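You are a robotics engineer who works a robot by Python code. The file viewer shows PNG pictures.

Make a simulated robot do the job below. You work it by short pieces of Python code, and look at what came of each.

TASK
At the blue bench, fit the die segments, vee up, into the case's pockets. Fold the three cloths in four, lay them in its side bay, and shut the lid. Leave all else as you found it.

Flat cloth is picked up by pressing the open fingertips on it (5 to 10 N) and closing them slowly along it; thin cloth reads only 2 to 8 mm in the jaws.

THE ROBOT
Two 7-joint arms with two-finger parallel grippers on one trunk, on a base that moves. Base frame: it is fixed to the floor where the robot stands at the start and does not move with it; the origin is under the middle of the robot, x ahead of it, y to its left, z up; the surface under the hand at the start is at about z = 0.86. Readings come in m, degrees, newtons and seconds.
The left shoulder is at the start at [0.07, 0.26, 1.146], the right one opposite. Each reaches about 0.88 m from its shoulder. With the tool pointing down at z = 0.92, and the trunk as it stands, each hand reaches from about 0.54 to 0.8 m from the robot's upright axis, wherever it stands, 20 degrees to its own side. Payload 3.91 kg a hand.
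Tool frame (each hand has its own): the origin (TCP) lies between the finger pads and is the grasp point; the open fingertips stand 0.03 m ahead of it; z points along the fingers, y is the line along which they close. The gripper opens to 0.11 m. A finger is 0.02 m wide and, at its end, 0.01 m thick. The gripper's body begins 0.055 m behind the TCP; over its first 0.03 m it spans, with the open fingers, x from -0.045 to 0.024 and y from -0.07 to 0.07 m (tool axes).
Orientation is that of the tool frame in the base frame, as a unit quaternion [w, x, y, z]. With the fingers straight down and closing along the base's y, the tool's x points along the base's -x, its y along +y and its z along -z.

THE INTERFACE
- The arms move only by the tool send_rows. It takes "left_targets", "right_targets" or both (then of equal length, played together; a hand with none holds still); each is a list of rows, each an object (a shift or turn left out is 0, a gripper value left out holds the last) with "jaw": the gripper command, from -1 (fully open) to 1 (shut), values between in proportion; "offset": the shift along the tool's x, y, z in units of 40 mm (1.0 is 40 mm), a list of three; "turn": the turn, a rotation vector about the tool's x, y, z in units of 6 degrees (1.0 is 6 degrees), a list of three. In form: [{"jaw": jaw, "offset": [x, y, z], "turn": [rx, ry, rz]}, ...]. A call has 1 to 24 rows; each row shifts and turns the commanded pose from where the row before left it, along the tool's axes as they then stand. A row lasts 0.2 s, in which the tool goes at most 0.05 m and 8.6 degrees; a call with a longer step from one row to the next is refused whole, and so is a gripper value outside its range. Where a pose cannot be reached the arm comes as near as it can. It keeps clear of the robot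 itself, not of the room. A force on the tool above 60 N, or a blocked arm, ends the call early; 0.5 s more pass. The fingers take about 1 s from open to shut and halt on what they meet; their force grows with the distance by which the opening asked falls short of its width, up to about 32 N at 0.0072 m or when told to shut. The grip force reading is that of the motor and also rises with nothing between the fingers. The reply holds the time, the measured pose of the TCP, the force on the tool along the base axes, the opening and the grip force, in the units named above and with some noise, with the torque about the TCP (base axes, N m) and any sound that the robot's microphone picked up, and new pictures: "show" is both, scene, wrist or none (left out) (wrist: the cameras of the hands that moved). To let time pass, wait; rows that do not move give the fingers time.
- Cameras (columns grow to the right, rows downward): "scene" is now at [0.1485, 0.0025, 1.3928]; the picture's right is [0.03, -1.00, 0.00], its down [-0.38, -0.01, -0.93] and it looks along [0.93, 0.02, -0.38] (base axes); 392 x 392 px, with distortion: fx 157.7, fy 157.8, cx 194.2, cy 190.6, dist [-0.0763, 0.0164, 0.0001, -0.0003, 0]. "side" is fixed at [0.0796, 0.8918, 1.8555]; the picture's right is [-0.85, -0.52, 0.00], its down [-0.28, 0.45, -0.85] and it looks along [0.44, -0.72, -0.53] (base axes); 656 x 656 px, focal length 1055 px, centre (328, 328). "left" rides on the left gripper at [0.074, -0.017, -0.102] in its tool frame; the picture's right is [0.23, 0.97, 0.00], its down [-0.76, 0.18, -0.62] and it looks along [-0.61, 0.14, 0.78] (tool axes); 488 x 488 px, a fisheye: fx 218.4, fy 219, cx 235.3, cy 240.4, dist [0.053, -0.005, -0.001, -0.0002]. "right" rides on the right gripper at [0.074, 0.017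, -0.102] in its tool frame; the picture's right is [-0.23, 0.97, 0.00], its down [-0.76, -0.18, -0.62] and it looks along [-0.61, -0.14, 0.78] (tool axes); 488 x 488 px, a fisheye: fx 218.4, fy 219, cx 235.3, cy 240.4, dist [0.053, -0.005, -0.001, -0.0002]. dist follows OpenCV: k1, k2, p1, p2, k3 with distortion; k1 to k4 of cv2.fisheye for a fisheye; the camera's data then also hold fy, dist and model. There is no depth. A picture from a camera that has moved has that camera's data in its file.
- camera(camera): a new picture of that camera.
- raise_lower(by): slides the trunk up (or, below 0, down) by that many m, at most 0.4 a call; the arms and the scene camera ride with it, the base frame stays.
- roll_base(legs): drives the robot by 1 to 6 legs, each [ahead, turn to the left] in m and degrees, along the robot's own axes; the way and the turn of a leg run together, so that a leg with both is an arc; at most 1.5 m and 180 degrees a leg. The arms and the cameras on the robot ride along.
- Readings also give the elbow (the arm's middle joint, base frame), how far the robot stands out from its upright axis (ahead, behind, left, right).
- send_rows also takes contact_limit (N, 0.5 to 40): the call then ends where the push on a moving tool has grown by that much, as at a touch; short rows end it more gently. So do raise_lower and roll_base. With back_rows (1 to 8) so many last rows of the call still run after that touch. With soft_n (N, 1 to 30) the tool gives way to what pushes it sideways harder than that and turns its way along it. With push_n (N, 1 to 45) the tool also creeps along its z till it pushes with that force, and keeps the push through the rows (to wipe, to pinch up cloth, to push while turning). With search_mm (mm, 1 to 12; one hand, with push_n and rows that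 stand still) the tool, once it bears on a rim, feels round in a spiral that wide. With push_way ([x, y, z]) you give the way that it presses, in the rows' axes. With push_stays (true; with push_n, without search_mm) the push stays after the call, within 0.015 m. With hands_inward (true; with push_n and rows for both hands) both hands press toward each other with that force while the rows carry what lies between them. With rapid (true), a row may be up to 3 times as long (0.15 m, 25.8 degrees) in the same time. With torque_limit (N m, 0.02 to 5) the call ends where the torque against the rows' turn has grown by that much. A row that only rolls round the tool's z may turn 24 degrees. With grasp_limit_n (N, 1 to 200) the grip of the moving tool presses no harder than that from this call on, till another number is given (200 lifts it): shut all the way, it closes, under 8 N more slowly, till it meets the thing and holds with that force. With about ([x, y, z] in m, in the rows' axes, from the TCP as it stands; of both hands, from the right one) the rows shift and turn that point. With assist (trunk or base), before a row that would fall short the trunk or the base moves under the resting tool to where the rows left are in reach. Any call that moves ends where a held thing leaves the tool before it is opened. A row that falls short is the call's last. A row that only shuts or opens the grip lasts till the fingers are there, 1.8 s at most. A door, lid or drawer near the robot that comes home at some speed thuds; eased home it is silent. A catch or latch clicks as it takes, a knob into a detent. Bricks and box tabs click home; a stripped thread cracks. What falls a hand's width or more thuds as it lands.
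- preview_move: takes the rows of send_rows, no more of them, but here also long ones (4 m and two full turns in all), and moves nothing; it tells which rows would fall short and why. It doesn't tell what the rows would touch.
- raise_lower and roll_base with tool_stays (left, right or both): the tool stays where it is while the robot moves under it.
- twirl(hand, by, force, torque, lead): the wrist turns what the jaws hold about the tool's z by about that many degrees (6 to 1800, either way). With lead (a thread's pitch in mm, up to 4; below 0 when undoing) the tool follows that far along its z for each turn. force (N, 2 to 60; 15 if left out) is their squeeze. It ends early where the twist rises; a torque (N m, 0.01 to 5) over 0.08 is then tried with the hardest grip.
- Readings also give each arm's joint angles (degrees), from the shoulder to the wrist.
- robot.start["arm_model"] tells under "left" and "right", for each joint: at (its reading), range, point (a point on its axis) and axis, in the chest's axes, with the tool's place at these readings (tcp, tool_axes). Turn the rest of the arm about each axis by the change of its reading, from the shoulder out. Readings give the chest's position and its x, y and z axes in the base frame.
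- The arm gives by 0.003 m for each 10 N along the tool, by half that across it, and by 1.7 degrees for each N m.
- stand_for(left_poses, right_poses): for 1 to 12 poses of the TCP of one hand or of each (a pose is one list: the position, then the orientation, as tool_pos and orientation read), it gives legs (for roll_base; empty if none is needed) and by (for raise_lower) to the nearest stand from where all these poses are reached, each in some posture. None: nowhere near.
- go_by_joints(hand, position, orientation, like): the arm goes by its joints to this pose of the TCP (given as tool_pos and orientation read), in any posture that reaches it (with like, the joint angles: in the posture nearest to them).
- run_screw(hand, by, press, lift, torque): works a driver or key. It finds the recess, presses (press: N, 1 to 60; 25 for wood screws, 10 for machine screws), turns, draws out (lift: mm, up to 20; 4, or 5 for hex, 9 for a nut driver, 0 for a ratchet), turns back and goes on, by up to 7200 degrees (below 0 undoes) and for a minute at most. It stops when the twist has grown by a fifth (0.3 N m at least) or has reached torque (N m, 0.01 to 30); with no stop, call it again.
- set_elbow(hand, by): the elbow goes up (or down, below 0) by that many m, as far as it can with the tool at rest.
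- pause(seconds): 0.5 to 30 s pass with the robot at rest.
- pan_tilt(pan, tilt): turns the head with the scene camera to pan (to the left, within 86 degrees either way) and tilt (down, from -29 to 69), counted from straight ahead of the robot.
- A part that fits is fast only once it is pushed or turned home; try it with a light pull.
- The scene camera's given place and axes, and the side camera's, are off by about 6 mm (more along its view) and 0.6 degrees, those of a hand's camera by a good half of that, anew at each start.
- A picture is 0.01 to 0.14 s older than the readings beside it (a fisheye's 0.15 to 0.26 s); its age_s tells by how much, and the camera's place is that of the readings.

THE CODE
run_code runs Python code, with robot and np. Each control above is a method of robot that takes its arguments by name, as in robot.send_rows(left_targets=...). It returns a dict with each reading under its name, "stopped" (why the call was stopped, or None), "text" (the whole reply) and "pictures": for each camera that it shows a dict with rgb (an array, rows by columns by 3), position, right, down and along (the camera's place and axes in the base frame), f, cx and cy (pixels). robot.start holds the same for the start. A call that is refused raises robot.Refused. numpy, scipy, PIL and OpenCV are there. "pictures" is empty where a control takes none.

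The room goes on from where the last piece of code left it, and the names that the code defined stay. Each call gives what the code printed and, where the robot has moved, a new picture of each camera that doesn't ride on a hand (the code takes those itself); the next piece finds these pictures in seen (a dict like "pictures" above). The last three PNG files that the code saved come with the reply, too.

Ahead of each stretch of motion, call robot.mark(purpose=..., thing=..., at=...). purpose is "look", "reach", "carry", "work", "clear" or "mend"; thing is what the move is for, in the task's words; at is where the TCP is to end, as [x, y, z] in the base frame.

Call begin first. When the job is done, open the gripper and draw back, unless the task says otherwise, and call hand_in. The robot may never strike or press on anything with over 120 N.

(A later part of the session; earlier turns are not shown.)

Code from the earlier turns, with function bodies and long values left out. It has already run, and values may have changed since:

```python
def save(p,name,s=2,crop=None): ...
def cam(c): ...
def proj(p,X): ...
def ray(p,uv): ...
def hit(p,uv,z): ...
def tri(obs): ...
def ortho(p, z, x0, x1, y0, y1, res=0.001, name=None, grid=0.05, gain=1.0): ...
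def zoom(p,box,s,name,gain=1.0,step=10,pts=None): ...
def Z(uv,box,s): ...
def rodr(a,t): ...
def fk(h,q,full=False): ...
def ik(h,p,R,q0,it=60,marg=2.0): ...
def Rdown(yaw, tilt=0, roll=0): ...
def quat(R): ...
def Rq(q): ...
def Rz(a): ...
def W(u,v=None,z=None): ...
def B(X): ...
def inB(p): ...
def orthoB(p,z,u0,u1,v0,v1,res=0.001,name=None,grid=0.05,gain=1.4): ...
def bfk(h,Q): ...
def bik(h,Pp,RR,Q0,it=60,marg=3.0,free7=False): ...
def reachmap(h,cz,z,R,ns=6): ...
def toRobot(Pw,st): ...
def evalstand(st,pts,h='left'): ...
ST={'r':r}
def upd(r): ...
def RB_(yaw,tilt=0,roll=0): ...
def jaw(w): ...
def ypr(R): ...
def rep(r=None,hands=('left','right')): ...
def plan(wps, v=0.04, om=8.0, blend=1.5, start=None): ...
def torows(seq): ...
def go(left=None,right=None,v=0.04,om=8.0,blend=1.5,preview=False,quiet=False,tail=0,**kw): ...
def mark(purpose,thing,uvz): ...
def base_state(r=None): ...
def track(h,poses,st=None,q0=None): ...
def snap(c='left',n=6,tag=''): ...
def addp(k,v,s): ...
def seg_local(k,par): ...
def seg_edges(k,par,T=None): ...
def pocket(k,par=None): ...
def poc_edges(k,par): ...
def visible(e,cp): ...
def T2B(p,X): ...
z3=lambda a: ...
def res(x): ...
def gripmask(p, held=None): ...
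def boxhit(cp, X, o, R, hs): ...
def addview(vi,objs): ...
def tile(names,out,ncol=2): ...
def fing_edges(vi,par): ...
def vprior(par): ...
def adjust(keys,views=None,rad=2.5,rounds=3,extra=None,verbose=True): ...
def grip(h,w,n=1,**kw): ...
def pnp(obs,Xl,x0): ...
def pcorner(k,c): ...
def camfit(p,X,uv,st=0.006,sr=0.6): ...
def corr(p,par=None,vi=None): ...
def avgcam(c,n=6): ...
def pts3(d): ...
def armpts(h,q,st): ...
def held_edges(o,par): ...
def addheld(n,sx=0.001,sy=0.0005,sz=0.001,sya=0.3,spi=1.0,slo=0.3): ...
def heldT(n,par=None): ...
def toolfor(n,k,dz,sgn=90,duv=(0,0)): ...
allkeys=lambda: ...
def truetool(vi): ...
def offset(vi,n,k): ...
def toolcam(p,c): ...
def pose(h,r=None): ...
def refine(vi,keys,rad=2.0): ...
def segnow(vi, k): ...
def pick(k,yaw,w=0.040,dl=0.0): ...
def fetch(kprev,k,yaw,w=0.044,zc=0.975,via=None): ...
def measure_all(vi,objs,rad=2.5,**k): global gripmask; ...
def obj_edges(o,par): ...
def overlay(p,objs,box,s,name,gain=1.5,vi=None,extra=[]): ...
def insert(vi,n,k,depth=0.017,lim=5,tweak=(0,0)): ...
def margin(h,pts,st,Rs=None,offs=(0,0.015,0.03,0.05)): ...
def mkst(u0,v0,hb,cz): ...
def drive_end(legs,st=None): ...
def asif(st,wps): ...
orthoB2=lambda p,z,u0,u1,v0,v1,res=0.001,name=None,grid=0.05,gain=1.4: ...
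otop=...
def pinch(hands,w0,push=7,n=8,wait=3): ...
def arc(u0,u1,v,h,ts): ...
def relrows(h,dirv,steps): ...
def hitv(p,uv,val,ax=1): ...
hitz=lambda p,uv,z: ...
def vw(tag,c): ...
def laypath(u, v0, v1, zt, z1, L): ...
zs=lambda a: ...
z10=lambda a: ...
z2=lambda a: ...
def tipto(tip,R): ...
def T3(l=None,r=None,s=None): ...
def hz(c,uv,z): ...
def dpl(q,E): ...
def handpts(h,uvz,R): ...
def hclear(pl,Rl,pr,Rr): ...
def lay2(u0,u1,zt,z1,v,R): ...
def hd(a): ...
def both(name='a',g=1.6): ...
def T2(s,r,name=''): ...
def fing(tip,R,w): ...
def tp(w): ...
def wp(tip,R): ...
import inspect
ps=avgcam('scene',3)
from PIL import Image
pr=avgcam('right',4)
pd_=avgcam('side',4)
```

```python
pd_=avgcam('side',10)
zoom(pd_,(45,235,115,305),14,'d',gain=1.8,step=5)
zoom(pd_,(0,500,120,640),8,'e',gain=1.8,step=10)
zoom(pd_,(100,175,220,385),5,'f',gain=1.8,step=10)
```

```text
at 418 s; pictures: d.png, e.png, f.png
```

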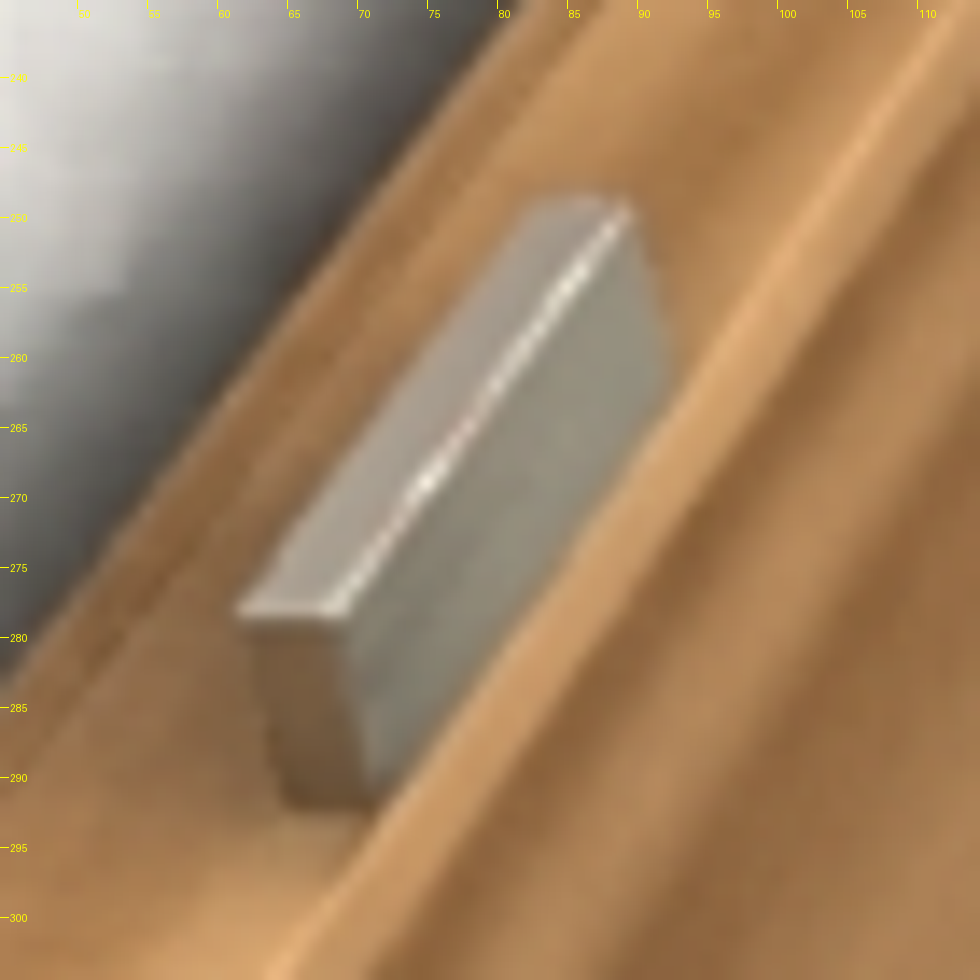

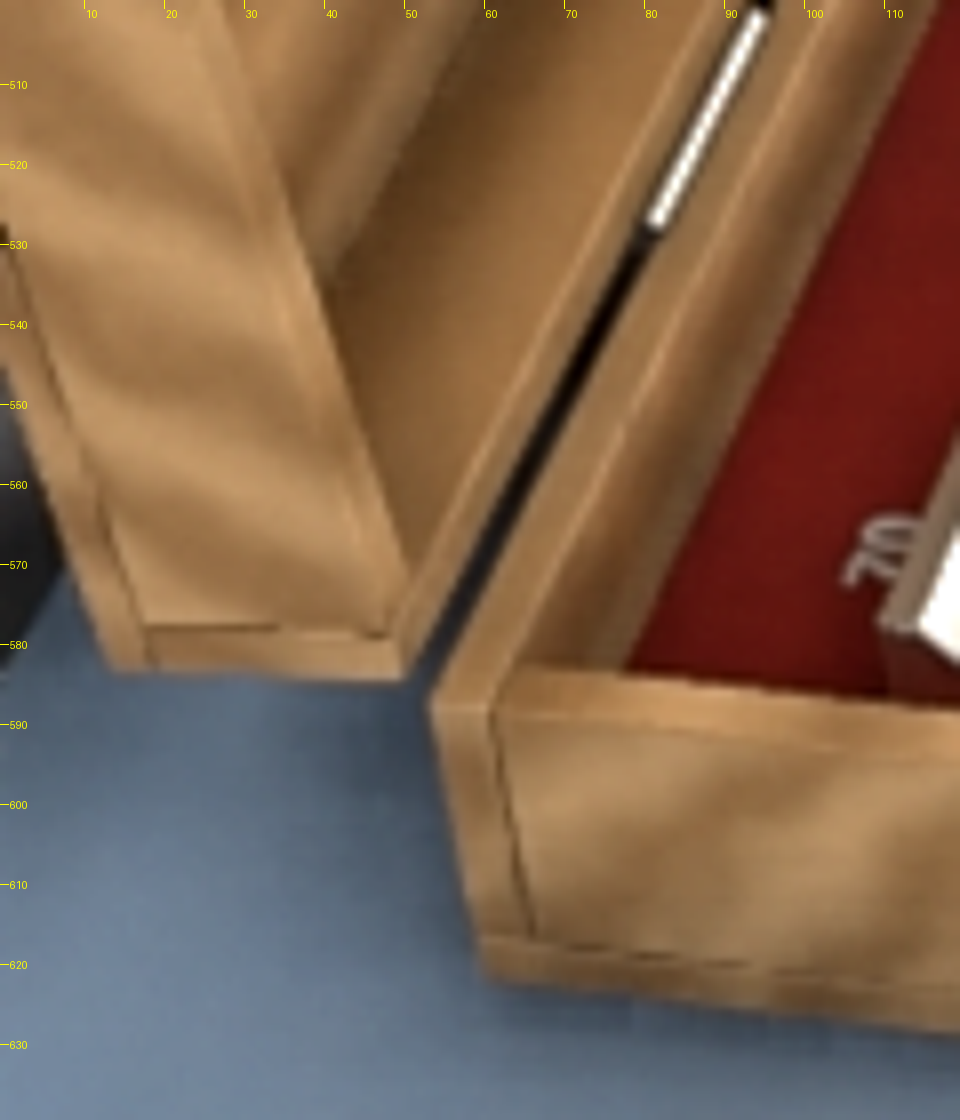

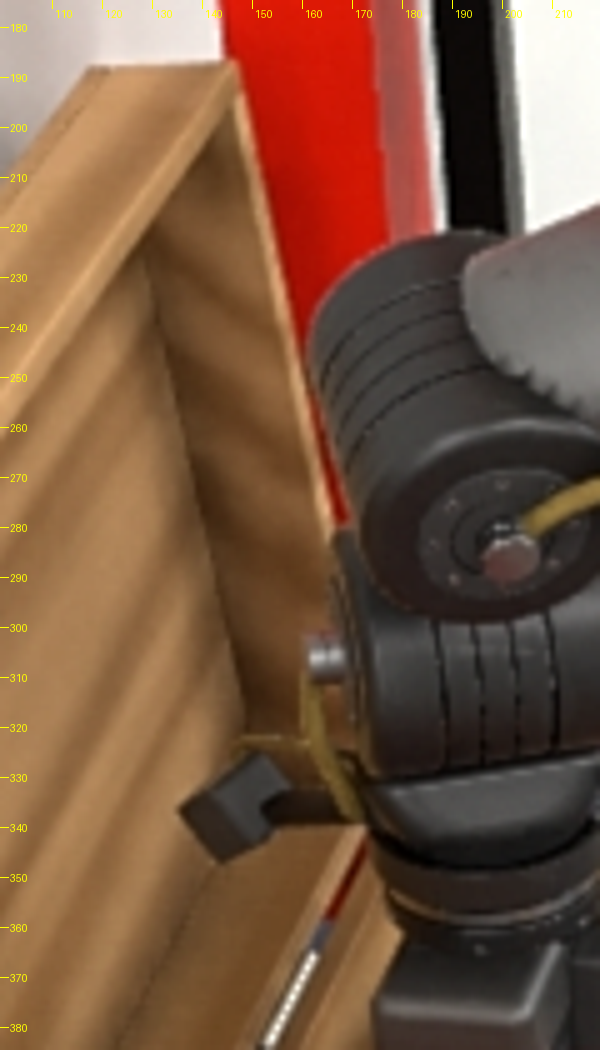

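```python
cs=corr(pd_)
def hv(c,uv,v):
    d=ray(c,uv); o=np.array(c['position']); return o+d*(v-o[1])/d[1]
print('case back-left top',hz(cs,(53.3,587.7),0.921).round(4),'bottom',hz(cs,(60,622),0.8605).round(4))
for n,uv in [('case FL top',(268.5,605)),('case FR top',(335.5,347.5))]:
    print(n,hz(cs,uv,0.921).round(4))
vL=hz(cs,(53.3,587.7),0.921)[1]
vR=hz(cs,(335.5,347.5),0.921)[1]
print('lid BL rim',hv(cs,(49.7,584.5),vL).round(4),'outer',hv(cs,(13.3,583.2),vL).round(4))
for v_ in (vR,-0.63):
    print('lid TR rim',hv(cs,(146.5,186.7),v_).round(4),'outer',hv(cs,(117.5,188),v_).round(4))
vc=(vL+vR)/2
for L in (0.08,0.084,0.09):
    print(L,[hv(cs,uv,vc+L/2).round(4).tolist() for uv in [(61.2,278.2),(68.8,278.6),(64.5,292.2),(71.8,292.4)]])
    print('  ',[hv(cs,uv,vc-L/2).round(4).tolist() for uv in [(82.5,248.7),(89.5,249),(92.7,262.5)]])
zoom(pd_,(240,570,310,650),12,'d',gain=1.8,step=5)
zoom(pd_,(300,325,360,385),14,'e',gain=1.8,step=5)
print(base_state(), [k for k in ST['r'].keys()])
print(robot.start['arm_model']['right'])
```

```text
case back-left top [ 0.8728 -0.057   0.921 ] bottom [ 0.8735 -0.0587  0.8605]
case FL top [ 0.6129 -0.0683  0.921 ]
case FR top [ 0.6137 -0.6294  0.921 ]
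lid BL rim [ 0.8766 -0.057   0.9257] outer [ 0.9231 -0.057   0.9208]
lid TR rim [ 0.9059 -0.6294  1.1846] outer [ 0.9522 -0.6294  1.1793]
lid TR rim [ 0.9061 -0.63    1.1843] outer [ 0.9525 -0.63    1.179 ]
0.08 [[0.9161, -0.3032, 1.2049], [0.9061, -0.3032, 1.2052], [0.9146, -0.3032, 1.1848], [0.9049, -0.3032, 1.1853]]
   [[0.9169, -0.3832, 1.2051], [0.9072, -0.3832, 1.2054], [0.9053, -0.3832, 1.1854]]
0.084 [[0.9152, -0.3012, 1.2061], [0.9052, -0.3012, 1.2064], [0.9136, -0.3012, 1.186], [0.904, -0.3012, 1.1865]]
   [[0.9177, -0.3852, 1.204], [0.908, -0.3852, 1.2043], [0.9061, -0.3852, 1.1842]]
0.09 [[0.9138, -0.2982, 1.2079], [0.9039, -0.2982, 1.2081], [0.9123, -0.2982, 1.1878], [0.9026, -0.2982, 1.1884]]
   [[0.919, -0.3882, 1.2023], [0.9093, -0.3882, 1.2026], [0.9073, -0.3882, 1.1825]]
(0.0948, 0.0104, np.float64(43.88575196402068), 1.2997) ['stopped', 'text', 'clock', 'left_tool_pos', 'left_orientation', 'left_contact_force', 'left_ft_torque', 'left_gripper_width', 'left_finger_force', 'left_joint angles', 'left_elbow', 'right_tool_pos', 'right_orientation', 'right_contact_force', 'right_ft_torque', 'right_gripper_width', 'right_finger_force', 'right_joint angles', 'right_elbow', "right joints allow a turn about the tool's z of", 'trunk travel left (down, up)', 'robot x, y, heading', 'stands out', 'chest position', 'chest axes', 'head pan, tilt', 'pictures']
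{'at': [142.73, 24.64, -90.46, 119.07, -83.63, 52.16, -172.45], 'range': [[-66.0, 170.0], [-23.0, 147.0], [-147.0, 147.0], [2.0, 144.0], [-84.0, 84.0], [-115.0, 115.0], [-172.0, 172.0]], 'point': [[0.0698, -0.1878, 0.0001], [0.0698, -0.2602, 0.0001], [0.1323, -0.3075, 0.0822], [0.286, -0.3897, 0.284], [0.2953, -0.156, 0.2933], [0.3561, -0.148, 0.2458], [0.3562, -0.1478, 0.1908]], 'axis': [[0.0, -1.0, 0.0], [0.7959, 0.0, -0.6054], [0.5503, -0.417, 0.7234], [-0.7939, 0.0073, 0.608], [0.6067, 0.0772, 0.7912], [-0.129, 0.9916, 0.0022], [0.0021, 0.0025, -1.0]], 'slides': [False, False, False, False, False, False, False], 'tcp': [0.3565, -0.1475, 0.0558], 'tool_axes': [[-1.0, 0.0024, -0.0021], [0.0024, 1.0, 0.0025], [0.0021, 0.0025, -1.0]]}
at 418 s; pictures: d.png, e.png
```

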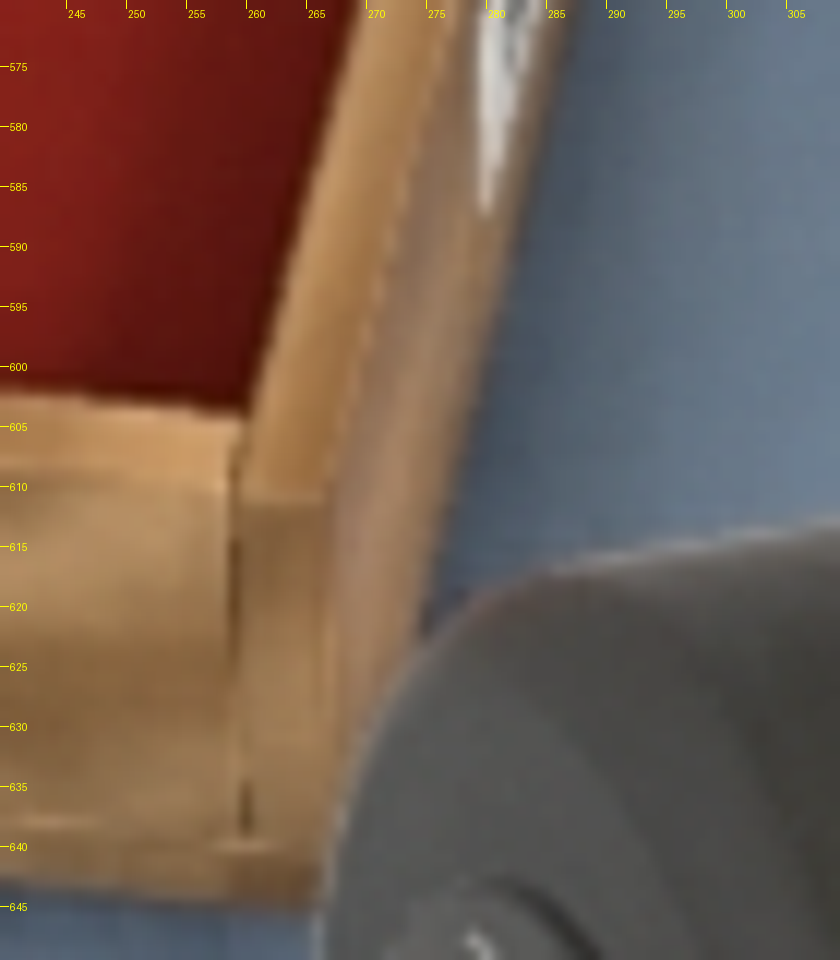

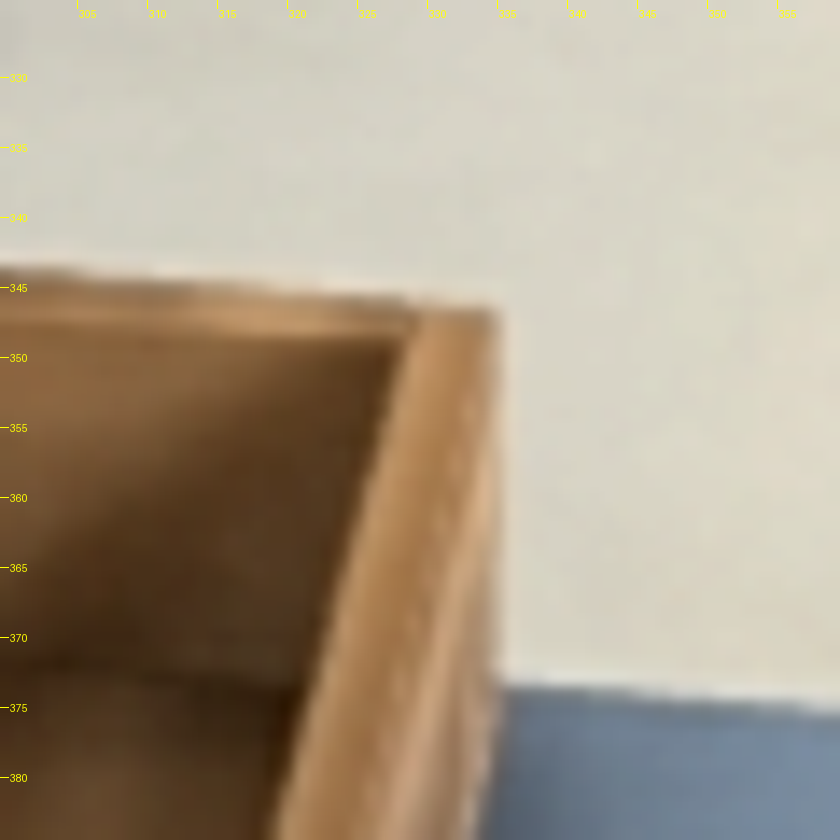

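```python
HG=np.array([0.8760,-0.3435,0.922])
def lidpt(a,rad=0.279,off=0.005):
    a=np.radians(a); d=np.array([-np.cos(a),0,np.sin(a)]); n=np.array([np.sin(a),0,np.cos(a)])
    return HG+rad*d+off*n
def lidpose(a,t,rad=0.279,off=0.005,past=0.007):
    R=RB_(-180,-t); return lidpt(a,rad,off)-(0.03-past)*B(R[:,2]),R
print(lidpt(96.5),lidpt(0), B(RB_(-180,-40)[:,2]), B(RB_(-180,-40)[:,0]))
print(ST['r']['trunk travel left (down, up)'], ST['r']['stands out'])
angs=np.linspace(96.5,0,9)
def test(st,t0,t1,show=True):
    # approach from present posture
    ps=[lidpose(a,t0+(t1-t0)*(96.5-a)/96.5) for a in np.linspace(96.5,0,25)]
    p0,R0=np.array([0.784,-0.431,0.914]),RB_(-180)
    pre=[(p0+(ps[0][0]-p0)*s,RB_(-180,-t0*s)) for s in np.linspace(0,1,10)]
    out=track('right',[(W(p),R) for p,R in pre+ps],st)[10:]
    e=max(o[1] for o in out)
    if show:
        for o in out[::4]:
            a=armpts('right',o[0],st)
            print('   ',np.round(o[0]).astype(int),round(float(o[1]),4),'elbow',a['elbow'].round(2),'wrist',a['wrist'].round(2))
    return e
st0=base_state()
for t0,t1 in [(35,25),(40,40),(45,45)]:
    print('cur',t0,t1); test(st0,t0,t1)
for t0,t1 in [(35,25),(40,40),(45,45),(40,10)]:
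    wps=[((0.77,-0.43,1.0),RB_(-180),None),((0.80,-0.3435,1.25),RB_(-180,-t0),None)]+[lidpose(a,t0+(t1-t0)*(96.5-a)/96.5)+(None,) for a in angs]
    print(t0,t1); go(right=wps,preview=True)
```

```text
[ 0.91255156 -0.3435      1.19864053] [ 0.597  -0.3435  0.927 ] [ 6.42787610e-01  7.68575226e-17 -7.66044443e-01] [7.66044443e-01 1.10038825e-16 6.42787610e-01]
[-0.81, 0.13] [0.59, 0.28, 0.49, 0.7]
cur 35 25
    [ 119   59 -110   75  -70   -8  -55] 0.0 elbow [ 0.55 -0.46  1.4 ] wrist [ 0.79 -0.34  1.37]
    [ 124   67 -108   95  -80  -11  -44] 0.0 elbow [ 0.51 -0.5   1.39] wrist [ 0.72 -0.34  1.38]
    [ 138   73 -122  114  -81  -10  -31] 0.0 elbow [ 0.48 -0.53  1.39] wrist [ 0.65 -0.34  1.36]
    [ 148   77 -136  130  -81  -13  -21] 0.0 elbow [ 0.45 -0.56  1.38] wrist [ 0.59 -0.34  1.32]
    [ 146   82 -143  140  -80  -20  -15] 0.0 elbow [ 0.44 -0.57  1.35] wrist [ 0.54 -0.34  1.26]
    [ 132   85 -144  141  -71  -33  -17] 0.0026 elbow [ 0.44 -0.57  1.32] wrist [ 0.52 -0.34  1.19]
    [ 111   83 -144  135  -50  -44  -30] 0.0 elbow [ 0.45 -0.56  1.3 ] wrist [ 0.51 -0.34  1.12]
cur 40 40
    [ 118   63 -109   81  -67  -13  -53] 0.0 elbow [ 0.54 -0.48  1.39] wrist [ 0.78 -0.34  1.36]
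    [ 123   71 -107  102  -76  -18  -42] 0.0 elbow [ 0.5  -0.52  1.38] wrist [ 0.7  -0.34  1.36]
    [ 131   77 -114  121  -81  -20  -29] 0.0 elbow [ 0.47 -0.55  1.36] wrist [ 0.62 -0.34  1.34]
    [ 148   82 -136  137  -81  -25  -18] 0.0 elbow [ 0.44 -0.57  1.35] wrist [ 0.56 -0.34  1.3 ]
    [ 46  89 -41 141 -81 -32 -20] 0.0218 elbow [ 0.42 -0.58  1.3 ] wrist [ 0.53 -0.35  1.24]
    [-30 115 -26 141   0 -53 -50] 0.0177 elbow [ 0.47 -0.53  1.42] wrist [ 0.49 -0.35  1.16]
    [-30  90 -24 138   4 -61 -77] 0.0 elbow [ 0.4  -0.59  1.27] wrist [ 0.46 -0.34  1.09]
cur 45 45
    [ 117   66 -108   87  -63  -19  -53] 0.0 elbow [ 0.53 -0.49  1.38] wrist [ 0.76 -0.34  1.35]
    [ 122   73 -107  106  -73  -23  -41] 0.0 elbow [ 0.49 -0.53  1.36] wrist [ 0.68 -0.34  1.35]
    [ 124   80 -107  125  -81  -26  -29] 0.0 elbow [ 0.46 -0.56  1.35] wrist [ 0.61 -0.34  1.33]
    [ 145   84 -133  140  -81  -32  -17] 0.0 elbow [ 0.44 -0.57  1.34] wrist [ 0.54 -0.34  1.28]
    [-21 129 -30 141   0 -45 -40] 0.0223 elbow [ 0.46 -0.49  1.5 ] wrist [ 0.51 -0.36  1.22]
    [ -6 101 -43 141   0 -57 -66] 0.0221 elbow [ 0.41 -0.58  1.35] wrist [ 0.48 -0.36  1.15]
    [  33   84 -104  138   52  -61 -114] 0.0 elbow [ 0.42 -0.58  1.24] wrist [ 0.45 -0.34  1.08]
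35 25
25 rows; every row is in reach
40 40
25 rows; right hand would fall short: row 11, 12 (row 11: joint 3, 4 at its end (1 is at the shoulder); short by 0.048 m and 0.0 degrees; another posture of the arm reaches the last pose; with assist the robot looks for a place from which the rows are in reach)
45 45
25 rows; right hand would fall short: row 11, 12, 13 (row 11: joint 4, 5 at its end (1 is at the shoulder); short by 0.078 m and 0.0 degrees; another posture of the arm reaches the last pose; with assist the robot looks for a place from which the rows are in reach)
40 10
25 rows; every row is in reach
at 418 s; pictures: scene, side
```

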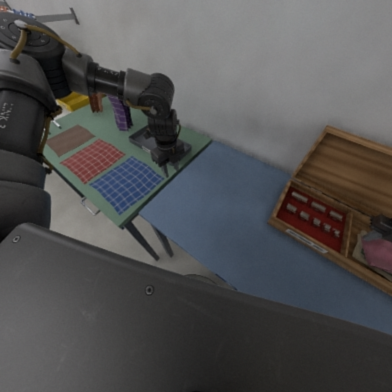

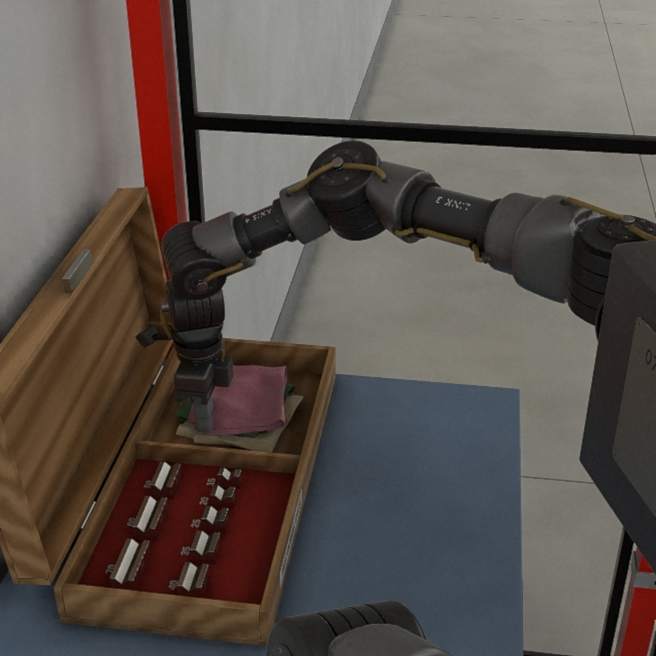

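```python
def test2(st,tf,show=True):
    aa=np.linspace(96.5,0,25)
    ps=[lidpose(a,tf(a)) for a in aa]
    p0,R0=np.array([0.784,-0.431,0.914+st[3]-1.2997]),RB_(-180)
    pre=[(p0+(ps[0][0]-p0)*s,RB_(-180,-tf(96.5)*s)) for s in np.linspace(0,1,10)]
    out=track('right',[(W(p),R) for p,R in pre+ps],st)[10:]
    for o,a_ in list(zip(out,aa))[::3]:
        a=armpts('right',o[0],st)
        print('   ',round(a_),round(tf(a_)),np.round(o[0]).astype(int),round(float(o[1]),4),'elbow',a['elbow'].round(2),'wrist',a['wrist'].round(2))
for cz in (1.36,1.40,1.42):
    st=(st0[0],st0[1],st0[2],cz)
    for name,tf in [('35-35',lambda a:35),('40-30-45',lambda a:np.interp(a,[0,40,96.5],[45,30,40]))]:
        print(cz,name); test2(st,tf)
for hb in (5,):
  for cz in (1.30,):
    st=mkst(0.093,-0.023,hb,cz)
    for name,tf in [('35-35',lambda a:35),('45',lambda a:45)]:
        print(hb,cz,name); test2(st,tf)
```

```text
1.36 35-35
    96 35 [ 112   61 -111   78  -63  -11  -54] 0.0 elbow [ 0.55 -0.47  1.43] wrist [ 0.79 -0.34  1.37]
    84 35 [ 116   68 -110   95  -69  -16  -46] 0.0 elbow [ 0.52 -0.5   1.42] wrist [ 0.73 -0.34  1.37]
    72 35 [ 118   74 -109  109  -74  -19  -37] 0.0 elbow [ 0.49 -0.53  1.41] wrist [ 0.67 -0.34  1.36]
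    60 35 [ 118   80 -110  122  -77  -23  -29] 0.0 elbow [ 0.47 -0.55  1.4 ] wrist [ 0.62 -0.34  1.34]
    48 35 [ 115   84 -112  133  -77  -29  -23] 0.0 elbow [ 0.45 -0.57  1.38] wrist [ 0.57 -0.34  1.31]
    36 35 [ 110   86 -117  139  -73  -37  -21] 0.0 elbow [ 0.44 -0.57  1.37] wrist [ 0.53 -0.34  1.27]
    24 35 [ 102   88 -123  140  -59  -48  -28] 0.0 elbow [ 0.43 -0.58  1.35] wrist [ 0.5  -0.34  1.22]
    12 35 [  90   88 -132  136  -29  -56  -49] 0.0 elbow [ 0.42 -0.58  1.34] wrist [ 0.48 -0.34  1.16]
    0 35 [  77   81 -139  129    6  -57  -70] 0.0 elbow [ 0.45 -0.56  1.32] wrist [ 0.47 -0.34  1.1 ]
1.36 40-30-45
    96 40 [ 111   65 -110   84  -59  -16  -53] 0.0 elbow [ 0.54 -0.48  1.42] wrist [ 0.78 -0.34  1.36]
    84 38 [ 115   70 -109   97  -68  -19  -45] 0.0 elbow [ 0.51 -0.51  1.42] wrist [ 0.72 -0.34  1.37]
    72 36 [ 117   75 -109  110  -74  -20  -37] 0.0 elbow [ 0.49 -0.53  1.41] wrist [ 0.67 -0.34  1.36]
    60 34 [ 117   79 -109  121  -78  -21  -29] 0.0 elbow [ 0.47 -0.55  1.4 ] wrist [ 0.62 -0.34  1.34]
    48 31 [ 115   82 -111  130  -79  -24  -23] 0.0 elbow [ 0.46 -0.56  1.38] wrist [ 0.58 -0.34  1.32]
    36 31 [ 110   85 -115  137  -75  -32  -20] 0.0 elbow [ 0.44 -0.57  1.37] wrist [ 0.54 -0.34  1.27]
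    24 36 [ 100   88 -123  140  -58  -50  -29] 0.0 elbow [ 0.43 -0.58  1.35] wrist [ 0.5  -0.34  1.21]
    12 40 [  84   89 -139  137    6  -61  -77] 0.0 elbow [ 0.41 -0.59  1.33] wrist [ 0.47 -0.34  1.15]
    0 45 [  57   72 -143  128   68  -57 -112] 0.0 elbow [ 0.47 -0.54  1.27] wrist [ 0.45 -0.34  1.08]
1.4 35-35
    96 35 [ 108   62 -111   79  -58  -12  -54] 0.0 elbow [ 0.55 -0.47  1.45] wrist [ 0.79 -0.34  1.37]
    84 35 [ 111   69 -110   96  -64  -18  -46] 0.0 elbow [ 0.52 -0.51  1.45] wrist [ 0.73 -0.34  1.37]
    72 35 [ 112   75 -111  110  -68  -23  -39] 0.0 elbow [ 0.49 -0.53  1.44] wrist [ 0.67 -0.34  1.36]
    60 35 [ 111   80 -112  122  -70  -28  -32] 0.0 elbow [ 0.47 -0.55  1.42] wrist [ 0.62 -0.34  1.34]
    48 35 [ 108   84 -114  131  -68  -35  -28] 0.0 elbow [ 0.45 -0.57  1.41] wrist [ 0.57 -0.34  1.31]
    36 35 [ 102   86 -119  135  -60  -44  -29] 0.0 elbow [ 0.44 -0.57  1.4 ] wrist [ 0.53 -0.34  1.27]
    24 35 [  92   87 -126  135  -40  -53  -42] 0.0 elbow [ 0.43 -0.58  1.38] wrist [ 0.5  -0.34  1.22]
    12 35 [  79   84 -134  131   -6  -57  -63] 0.0 elbow [ 0.44 -0.57  1.37] wrist [ 0.48 -0.34  1.16]
    0 35 [  67   76 -138  123   18  -56  -74] 0.0 elbow [ 0.47 -0.54  1.33] wrist [ 0.47 -0.34  1.1 ]
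1.4 40-30-45
    96 40 [ 107   65 -111   85  -54  -18  -53] 0.0 elbow [ 0.54 -0.49  1.44] wrist [ 0.78 -0.34  1.36]
    84 38 [ 110   71 -110   98  -62  -21  -46] 0.0 elbow [ 0.51 -0.51  1.44] wrist [ 0.72 -0.34  1.37]
    72 36 [ 112   76 -110  110  -68  -24  -39] 0.0 elbow [ 0.49 -0.54  1.44] wrist [ 0.67 -0.34  1.36]
    60 34 [ 111   80 -111  121  -71  -26  -32] 0.0 elbow [ 0.47 -0.55  1.42] wrist [ 0.62 -0.34  1.34]
    48 31 [ 108   83 -113  129  -71  -30  -27] 0.0 elbow [ 0.46 -0.56  1.41] wrist [ 0.58 -0.34  1.32]
    36 31 [ 102   85 -118  134  -64  -39  -27] 0.0 elbow [ 0.45 -0.57  1.4 ] wrist [ 0.54 -0.34  1.27]
    24 36 [  91   88 -126  135  -37  -54  -44] 0.0 elbow [ 0.43 -0.58  1.38] wrist [ 0.5  -0.34  1.21]
    12 40 [  69   82 -137  131   29  -59  -89] 0.0 elbow [ 0.44 -0.57  1.35] wrist [ 0.47 -0.34  1.15]
    0 45 [  51   68 -139  121   66  -56 -107] 0.0 elbow [ 0.48 -0.52  1.28] wrist [ 0.45 -0.34  1.08]
1.42 35-35
    96 35 [ 105   62 -111   80  -56  -13  -54] 0.0 elbow [ 0.55 -0.47  1.46] wrist [ 0.79 -0.34  1.37]
    84 35 [ 108   70 -111   96  -61  -19  -46] 0.0 elbow [ 0.52 -0.51  1.46] wrist [ 0.73 -0.34  1.37]
    72 35 [ 109   75 -111  109  -65  -25  -39] 0.0 elbow [ 0.49 -0.53  1.45] wrist [ 0.67 -0.34  1.36]
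    60 35 [ 108   80 -113  121  -66  -30  -34] 0.0 elbow [ 0.47 -0.55  1.44] wrist [ 0.62 -0.34  1.34]
    48 35 [ 104   84 -115  129  -63  -37  -31] 0.0 elbow [ 0.45 -0.57  1.42] wrist [ 0.57 -0.34  1.31]
    36 35 [  97   86 -120  133  -53  -46  -34] 0.0 elbow [ 0.44 -0.57  1.41] wrist [ 0.53 -0.34  1.27]
    24 35 [  87   86 -127  133  -30  -54  -49] 0.0 elbow [ 0.43 -0.58  1.4 ] wrist [ 0.5  -0.34  1.22]
    12 35 [  74   81 -134  128    3  -57  -68] 0.0 elbow [ 0.45 -0.56  1.38] wrist [ 0.48 -0.34  1.16]
    0 35 [  63   73 -137  120   22  -55  -75] 0.0 elbow [ 0.48 -0.54  1.34] wrist [ 0.47 -0.34  1.1 ]
1.42 40-30-45
    96 40 [ 104   65 -111   85  -51  -19  -53] 0.0 elbow [ 0.54 -0.49  1.45] wrist [ 0.78 -0.34  1.36]
    84 38 [ 107   71 -110   98  -59  -23  -47] 0.0 elbow [ 0.52 -0.51  1.45] wrist [ 0.72 -0.34  1.37]
    72 36 [ 109   76 -111  110  -64  -25  -40] 0.0 elbow [ 0.49 -0.54  1.45] wrist [ 0.67 -0.34  1.36]
    60 34 [ 108   80 -112  120  -67  -28  -33] 0.0 elbow [ 0.47 -0.55  1.44] wrist [ 0.62 -0.34  1.34]
    48 31 [ 105   83 -114  128  -66  -33  -29] 0.0 elbow [ 0.46 -0.56  1.43] wrist [ 0.58 -0.34  1.32]
    36 31 [  98   85 -119  132  -58  -41  -31] 0.0 elbow [ 0.45 -0.57  1.41] wrist [ 0.54 -0.34  1.27]
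    24 36 [  85   87 -127  133  -26  -55  -51] 0.0 elbow [ 0.43 -0.58  1.4 ] wrist [ 0.5  -0.34  1.21]
    12 40 [  64   79 -136  128   34  -58  -91] 0.0 elbow [ 0.46 -0.56  1.36] wrist [ 0.47 -0.34  1.15]
    0 45 [  48   66 -137  117   64  -55 -103] 0.0 elbow [ 0.48 -0.52  1.29] wrist [ 0.45 -0.34  1.08]
5 1.3 35-35
    96 35 [ 109   30 -107   52  -64    2  -61] 0.0 elbow [ 0.52 -0.41  1.41] wrist [ 0.79 -0.34  1.37]
    84 35 [ 112   40 -103   74  -68   -6  -51] 0.0 elbow [ 0.49 -0.47  1.41] wrist [ 0.73 -0.34  1.37]
    72 35 [ 113   47 -102   92  -72  -11  -41] 0.0 elbow [ 0.47 -0.51  1.4 ] wrist [ 0.67 -0.34  1.36]
    60 35 [ 113   53 -101  107  -74  -15  -32] 0.0 elbow [ 0.45 -0.54  1.39] wrist [ 0.62 -0.34  1.34]
    48 35 [ 111   57 -103  120  -75  -20  -24] 0.0 elbow [ 0.43 -0.56  1.38] wrist [ 0.57 -0.34  1.31]
    36 35 [ 108   59 -105  129  -74  -26  -18] 0.0 elbow [ 0.42 -0.57  1.36] wrist [ 0.53 -0.34  1.27]
    24 35 [ 101   61 -108  134  -71  -36  -16] 0.0 elbow [ 0.42 -0.57  1.33] wrist [ 0.5  -0.34  1.22]
    12 35 [  92   62 -110  134  -64  -45  -21] 0.0 elbow [ 0.42 -0.58  1.3 ] wrist [ 0.48 -0.34  1.16]
    0 35 [  81   63 -111  129  -49  -52  -35] 0.0 elbow [ 0.41 -0.58  1.26] wrist [ 0.47 -0.34  1.1 ]
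5 1.3 45
    96 45 [ 107   39 -101   68  -57  -13  -58] 0.0 elbow [ 0.51 -0.46  1.39] wrist [ 0.76 -0.34  1.35]
    84 45 [ 109   46 -100   86  -62  -19  -48] 0.0 elbow [ 0.48 -0.5   1.39] wrist [ 0.7  -0.34  1.35]
    72 45 [110  52 -99 102 -67 -23 -39] 0.0 elbow [ 0.45 -0.53  1.38] wrist [ 0.65 -0.34  1.34]
    60 45 [ 110   57 -100  115  -70  -27  -30] 0.0 elbow [ 0.43 -0.55  1.37] wrist [ 0.59 -0.34  1.32]
    48 45 [ 108   60 -102  127  -72  -33  -22] 0.0 elbow [ 0.42 -0.57  1.36] wrist [ 0.54 -0.34  1.28]
    36 45 [ 104   62 -105  135  -72  -41  -17] 0.0 elbow [ 0.41 -0.58  1.34] wrist [ 0.5  -0.34  1.24]
    24 45 [  96   63 -108  138  -67  -51  -17] 0.0 elbow [ 0.41 -0.58  1.31] wrist [ 0.47 -0.34  1.19]
    12 45 [  83   66 -107  136  -51  -60  -34] 0.0 elbow [ 0.39 -0.59  1.27] wrist [ 0.45 -0.34  1.14]
    0 45 [  63   69 -103  131  -14  -64  -70] 0.0 elbow [ 0.36 -0.6   1.22] wrist [ 0.45 -0.34  1.08]
at 418 s; pictures: none, as the robot has not moved
```

```python
pg,Rg=lidpose(96.5,35)
pre=pg-0.04*B(Rg[:,2])
mark('clear','pink cloth',(0.784,-0.431,1.014))
r=upd(robot.raise_lower(by=0.10)); rep(r)
pr0=avgcam('right',4)
wps=[((0.79,-0.395,1.14),RB_(-180,-15),0.05),((0.83,-0.352,1.255),RB_(-180,-31),0.10),(pre,Rg,0.104)]
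full=wps+[lidpose(a,np.interp(a,[0,96.5],[32,35]))+(None,) for a in angs]
rr=go(right=full,preview=True)
otop(pr0,0.893,(0.745,-0.49),0.15,'o',res=0.0003,gain=2.0)
```

```text
t 420.2 stopped: None | base [0.0942, 0.0144, 44.2] chest z 1.4015
  left uvz [0.4803, 0.359, 1.1596] ypr [-100.16, -0.32, 0.03] F [0.0, 0.1, -0.5] T [-0.01, 0.0, 0.0] w 0.0403 grip 0.1 q [111, 28, -119, 110, -66, 11, 48]
  right uvz [0.7843, -0.4313, 1.0128] ypr [179.99, 0.29, -0.29] F [0.2, -0.1, 0.0] T [0.02, 0.03, 0.0] w 0.0 grip 22.6 q [89, 59, -122, 60, -61, 15, -63]
22 rows; every row is in reach
at 420 s; pictures: scene, side, o.png
```

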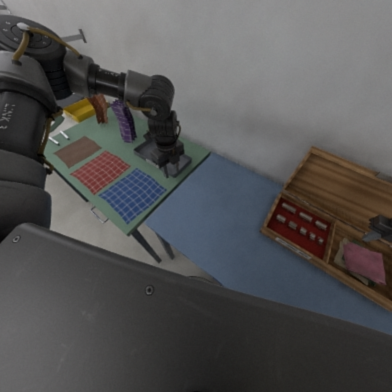

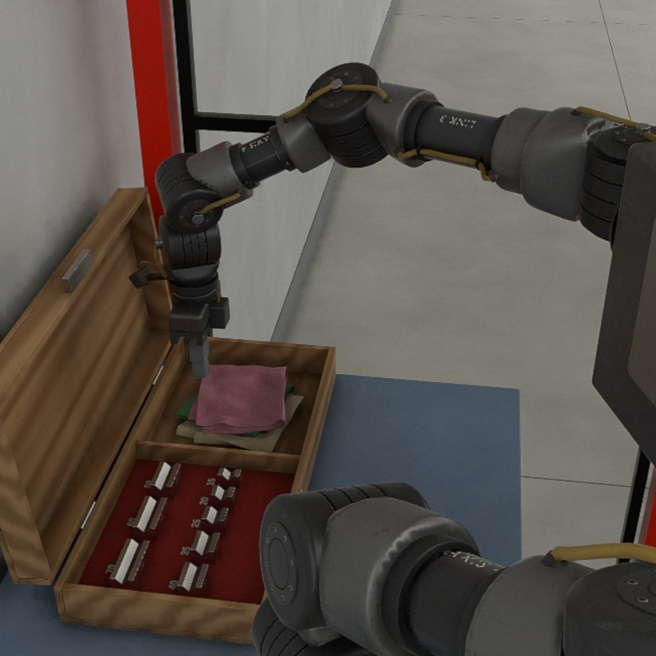

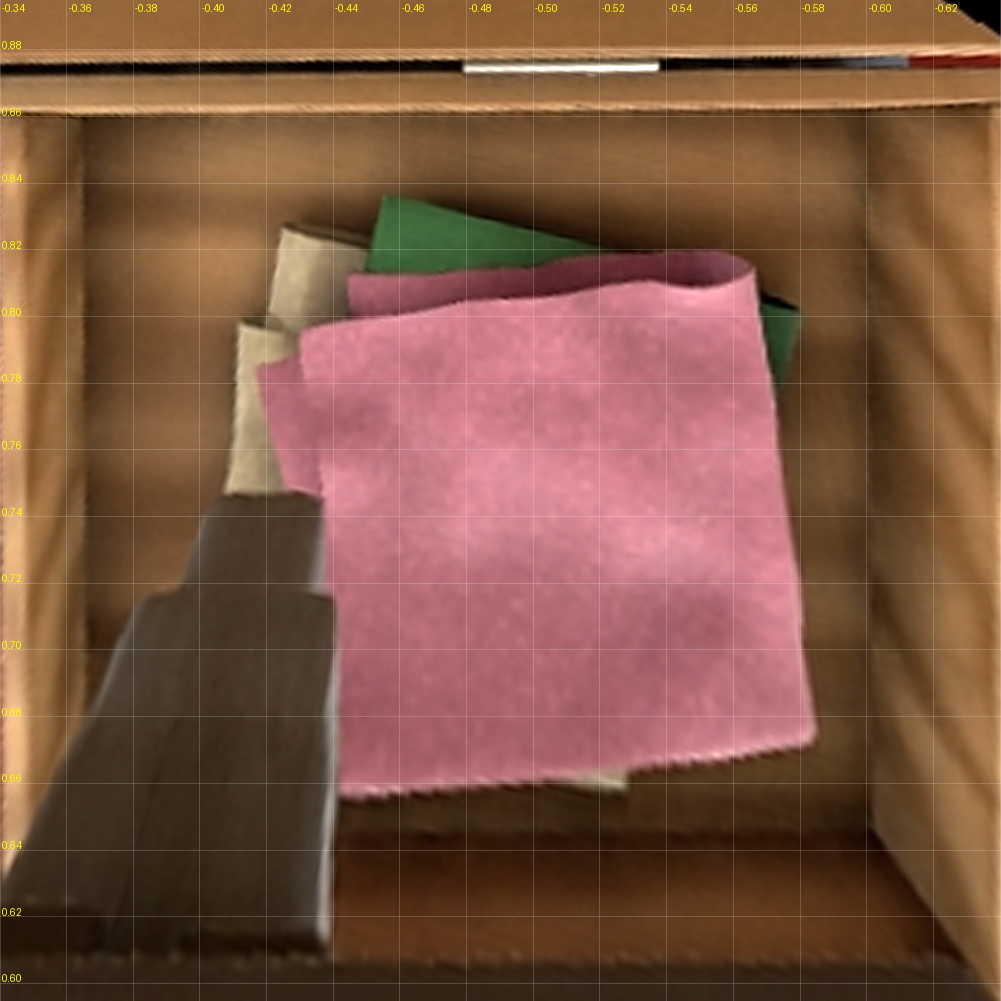

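```python
mark('reach','lid',pg)
r=go(right=wps)
pr=avgcam('right',6); pd_=avgcam('side',4)
def tabpts(a):
    return np.array([lidpt(a,rad,off)+[0,dv,0] for dv in (0.04,-0.04) for rad,off in ((0.2637,0),(0.2837,0),(0.2837,0.01),(0.2637,0.01))])
print(proj(corr(pr),tabpts(96.5)).round(1))
zoom(pr,(100,60,400,330),3,'r',gain=1.6,step=20,pts=proj(corr(pr),tabpts(96.5)))
zoom(pd_,(30,170,190,330),6,'d',gain=1.8,step=10,pts=proj(corr(pd_),tabpts(96.5)))
```

```text
t 422.6 stopped: None | base [0.0942, 0.0144, 44.2] chest z 1.3998
  right uvz [0.8761, -0.3441, 1.2523] ypr [179.91, -34.8, -0.23] F [0.1, -0.0, -0.2] T [0.03, -0.03, 0.0] w 0.1044 grip 0.0 q [113, 65, -110, 85, -65, -13, -51]
  >> right joints allow a turn about the tool's z of: [230.0, -130.0]
[[193.9 206.6]
 [185.9 202.2]
 [184.3 190.9]
 [192.3 196.2]
 [281.1 188. ]
 [282.5 181.2]
 [279.7 169.5]
 [278.6 177.3]]
at 423 s; pictures: scene, side, r.png, d.png
```

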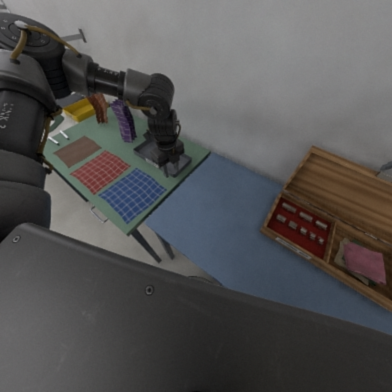

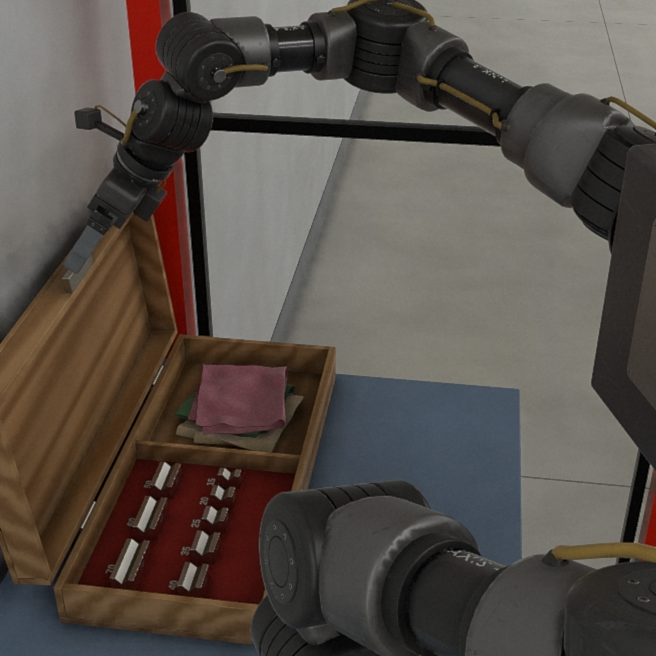

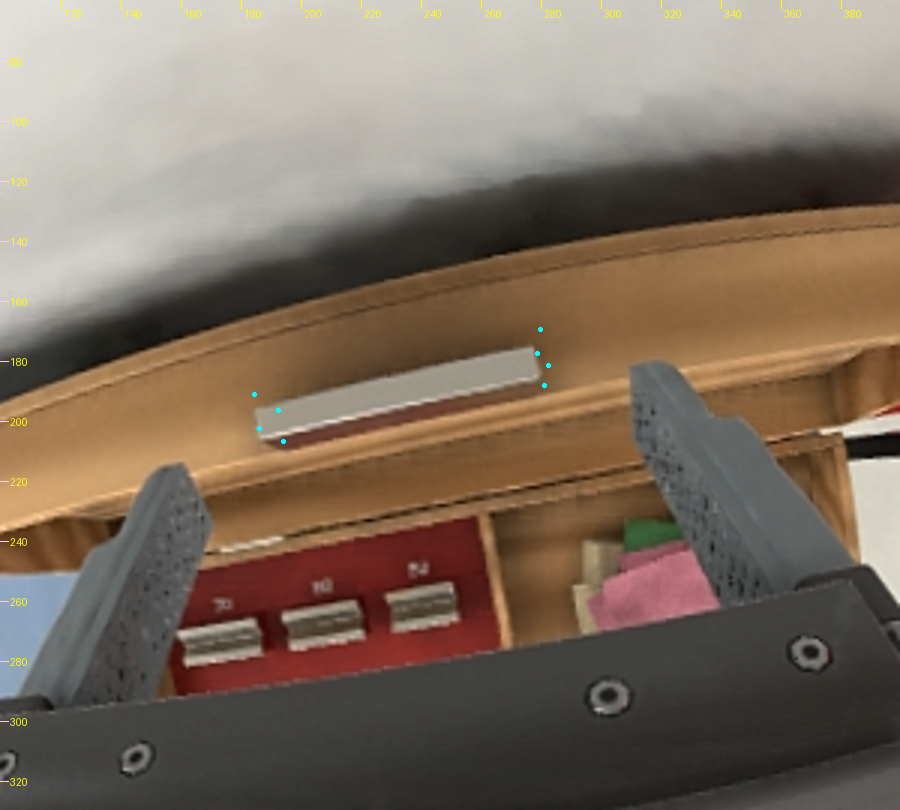

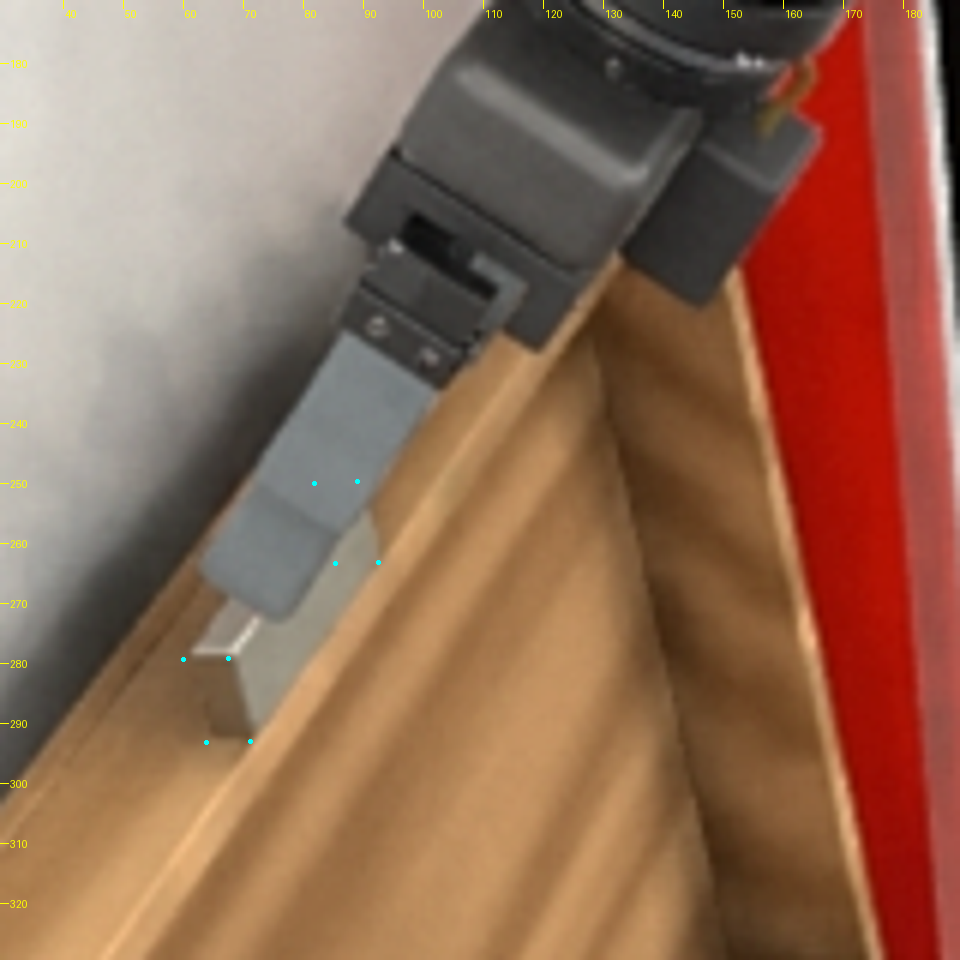

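```python
zoom(pr,(175,160,295,220),9,'r',gain=1.6,step=5)
zoom(pr,(150,185,400,260),4,'e',gain=1.8,step=10)
ps=avgcam('scene',6)
for z in (0.922,):
    otop(pr0,z,(0.80,-0.49),0.15,'o',res=0.0003,gain=2.0)
```

```text
at 423 s; pictures: r.png, e.png, o.png
```

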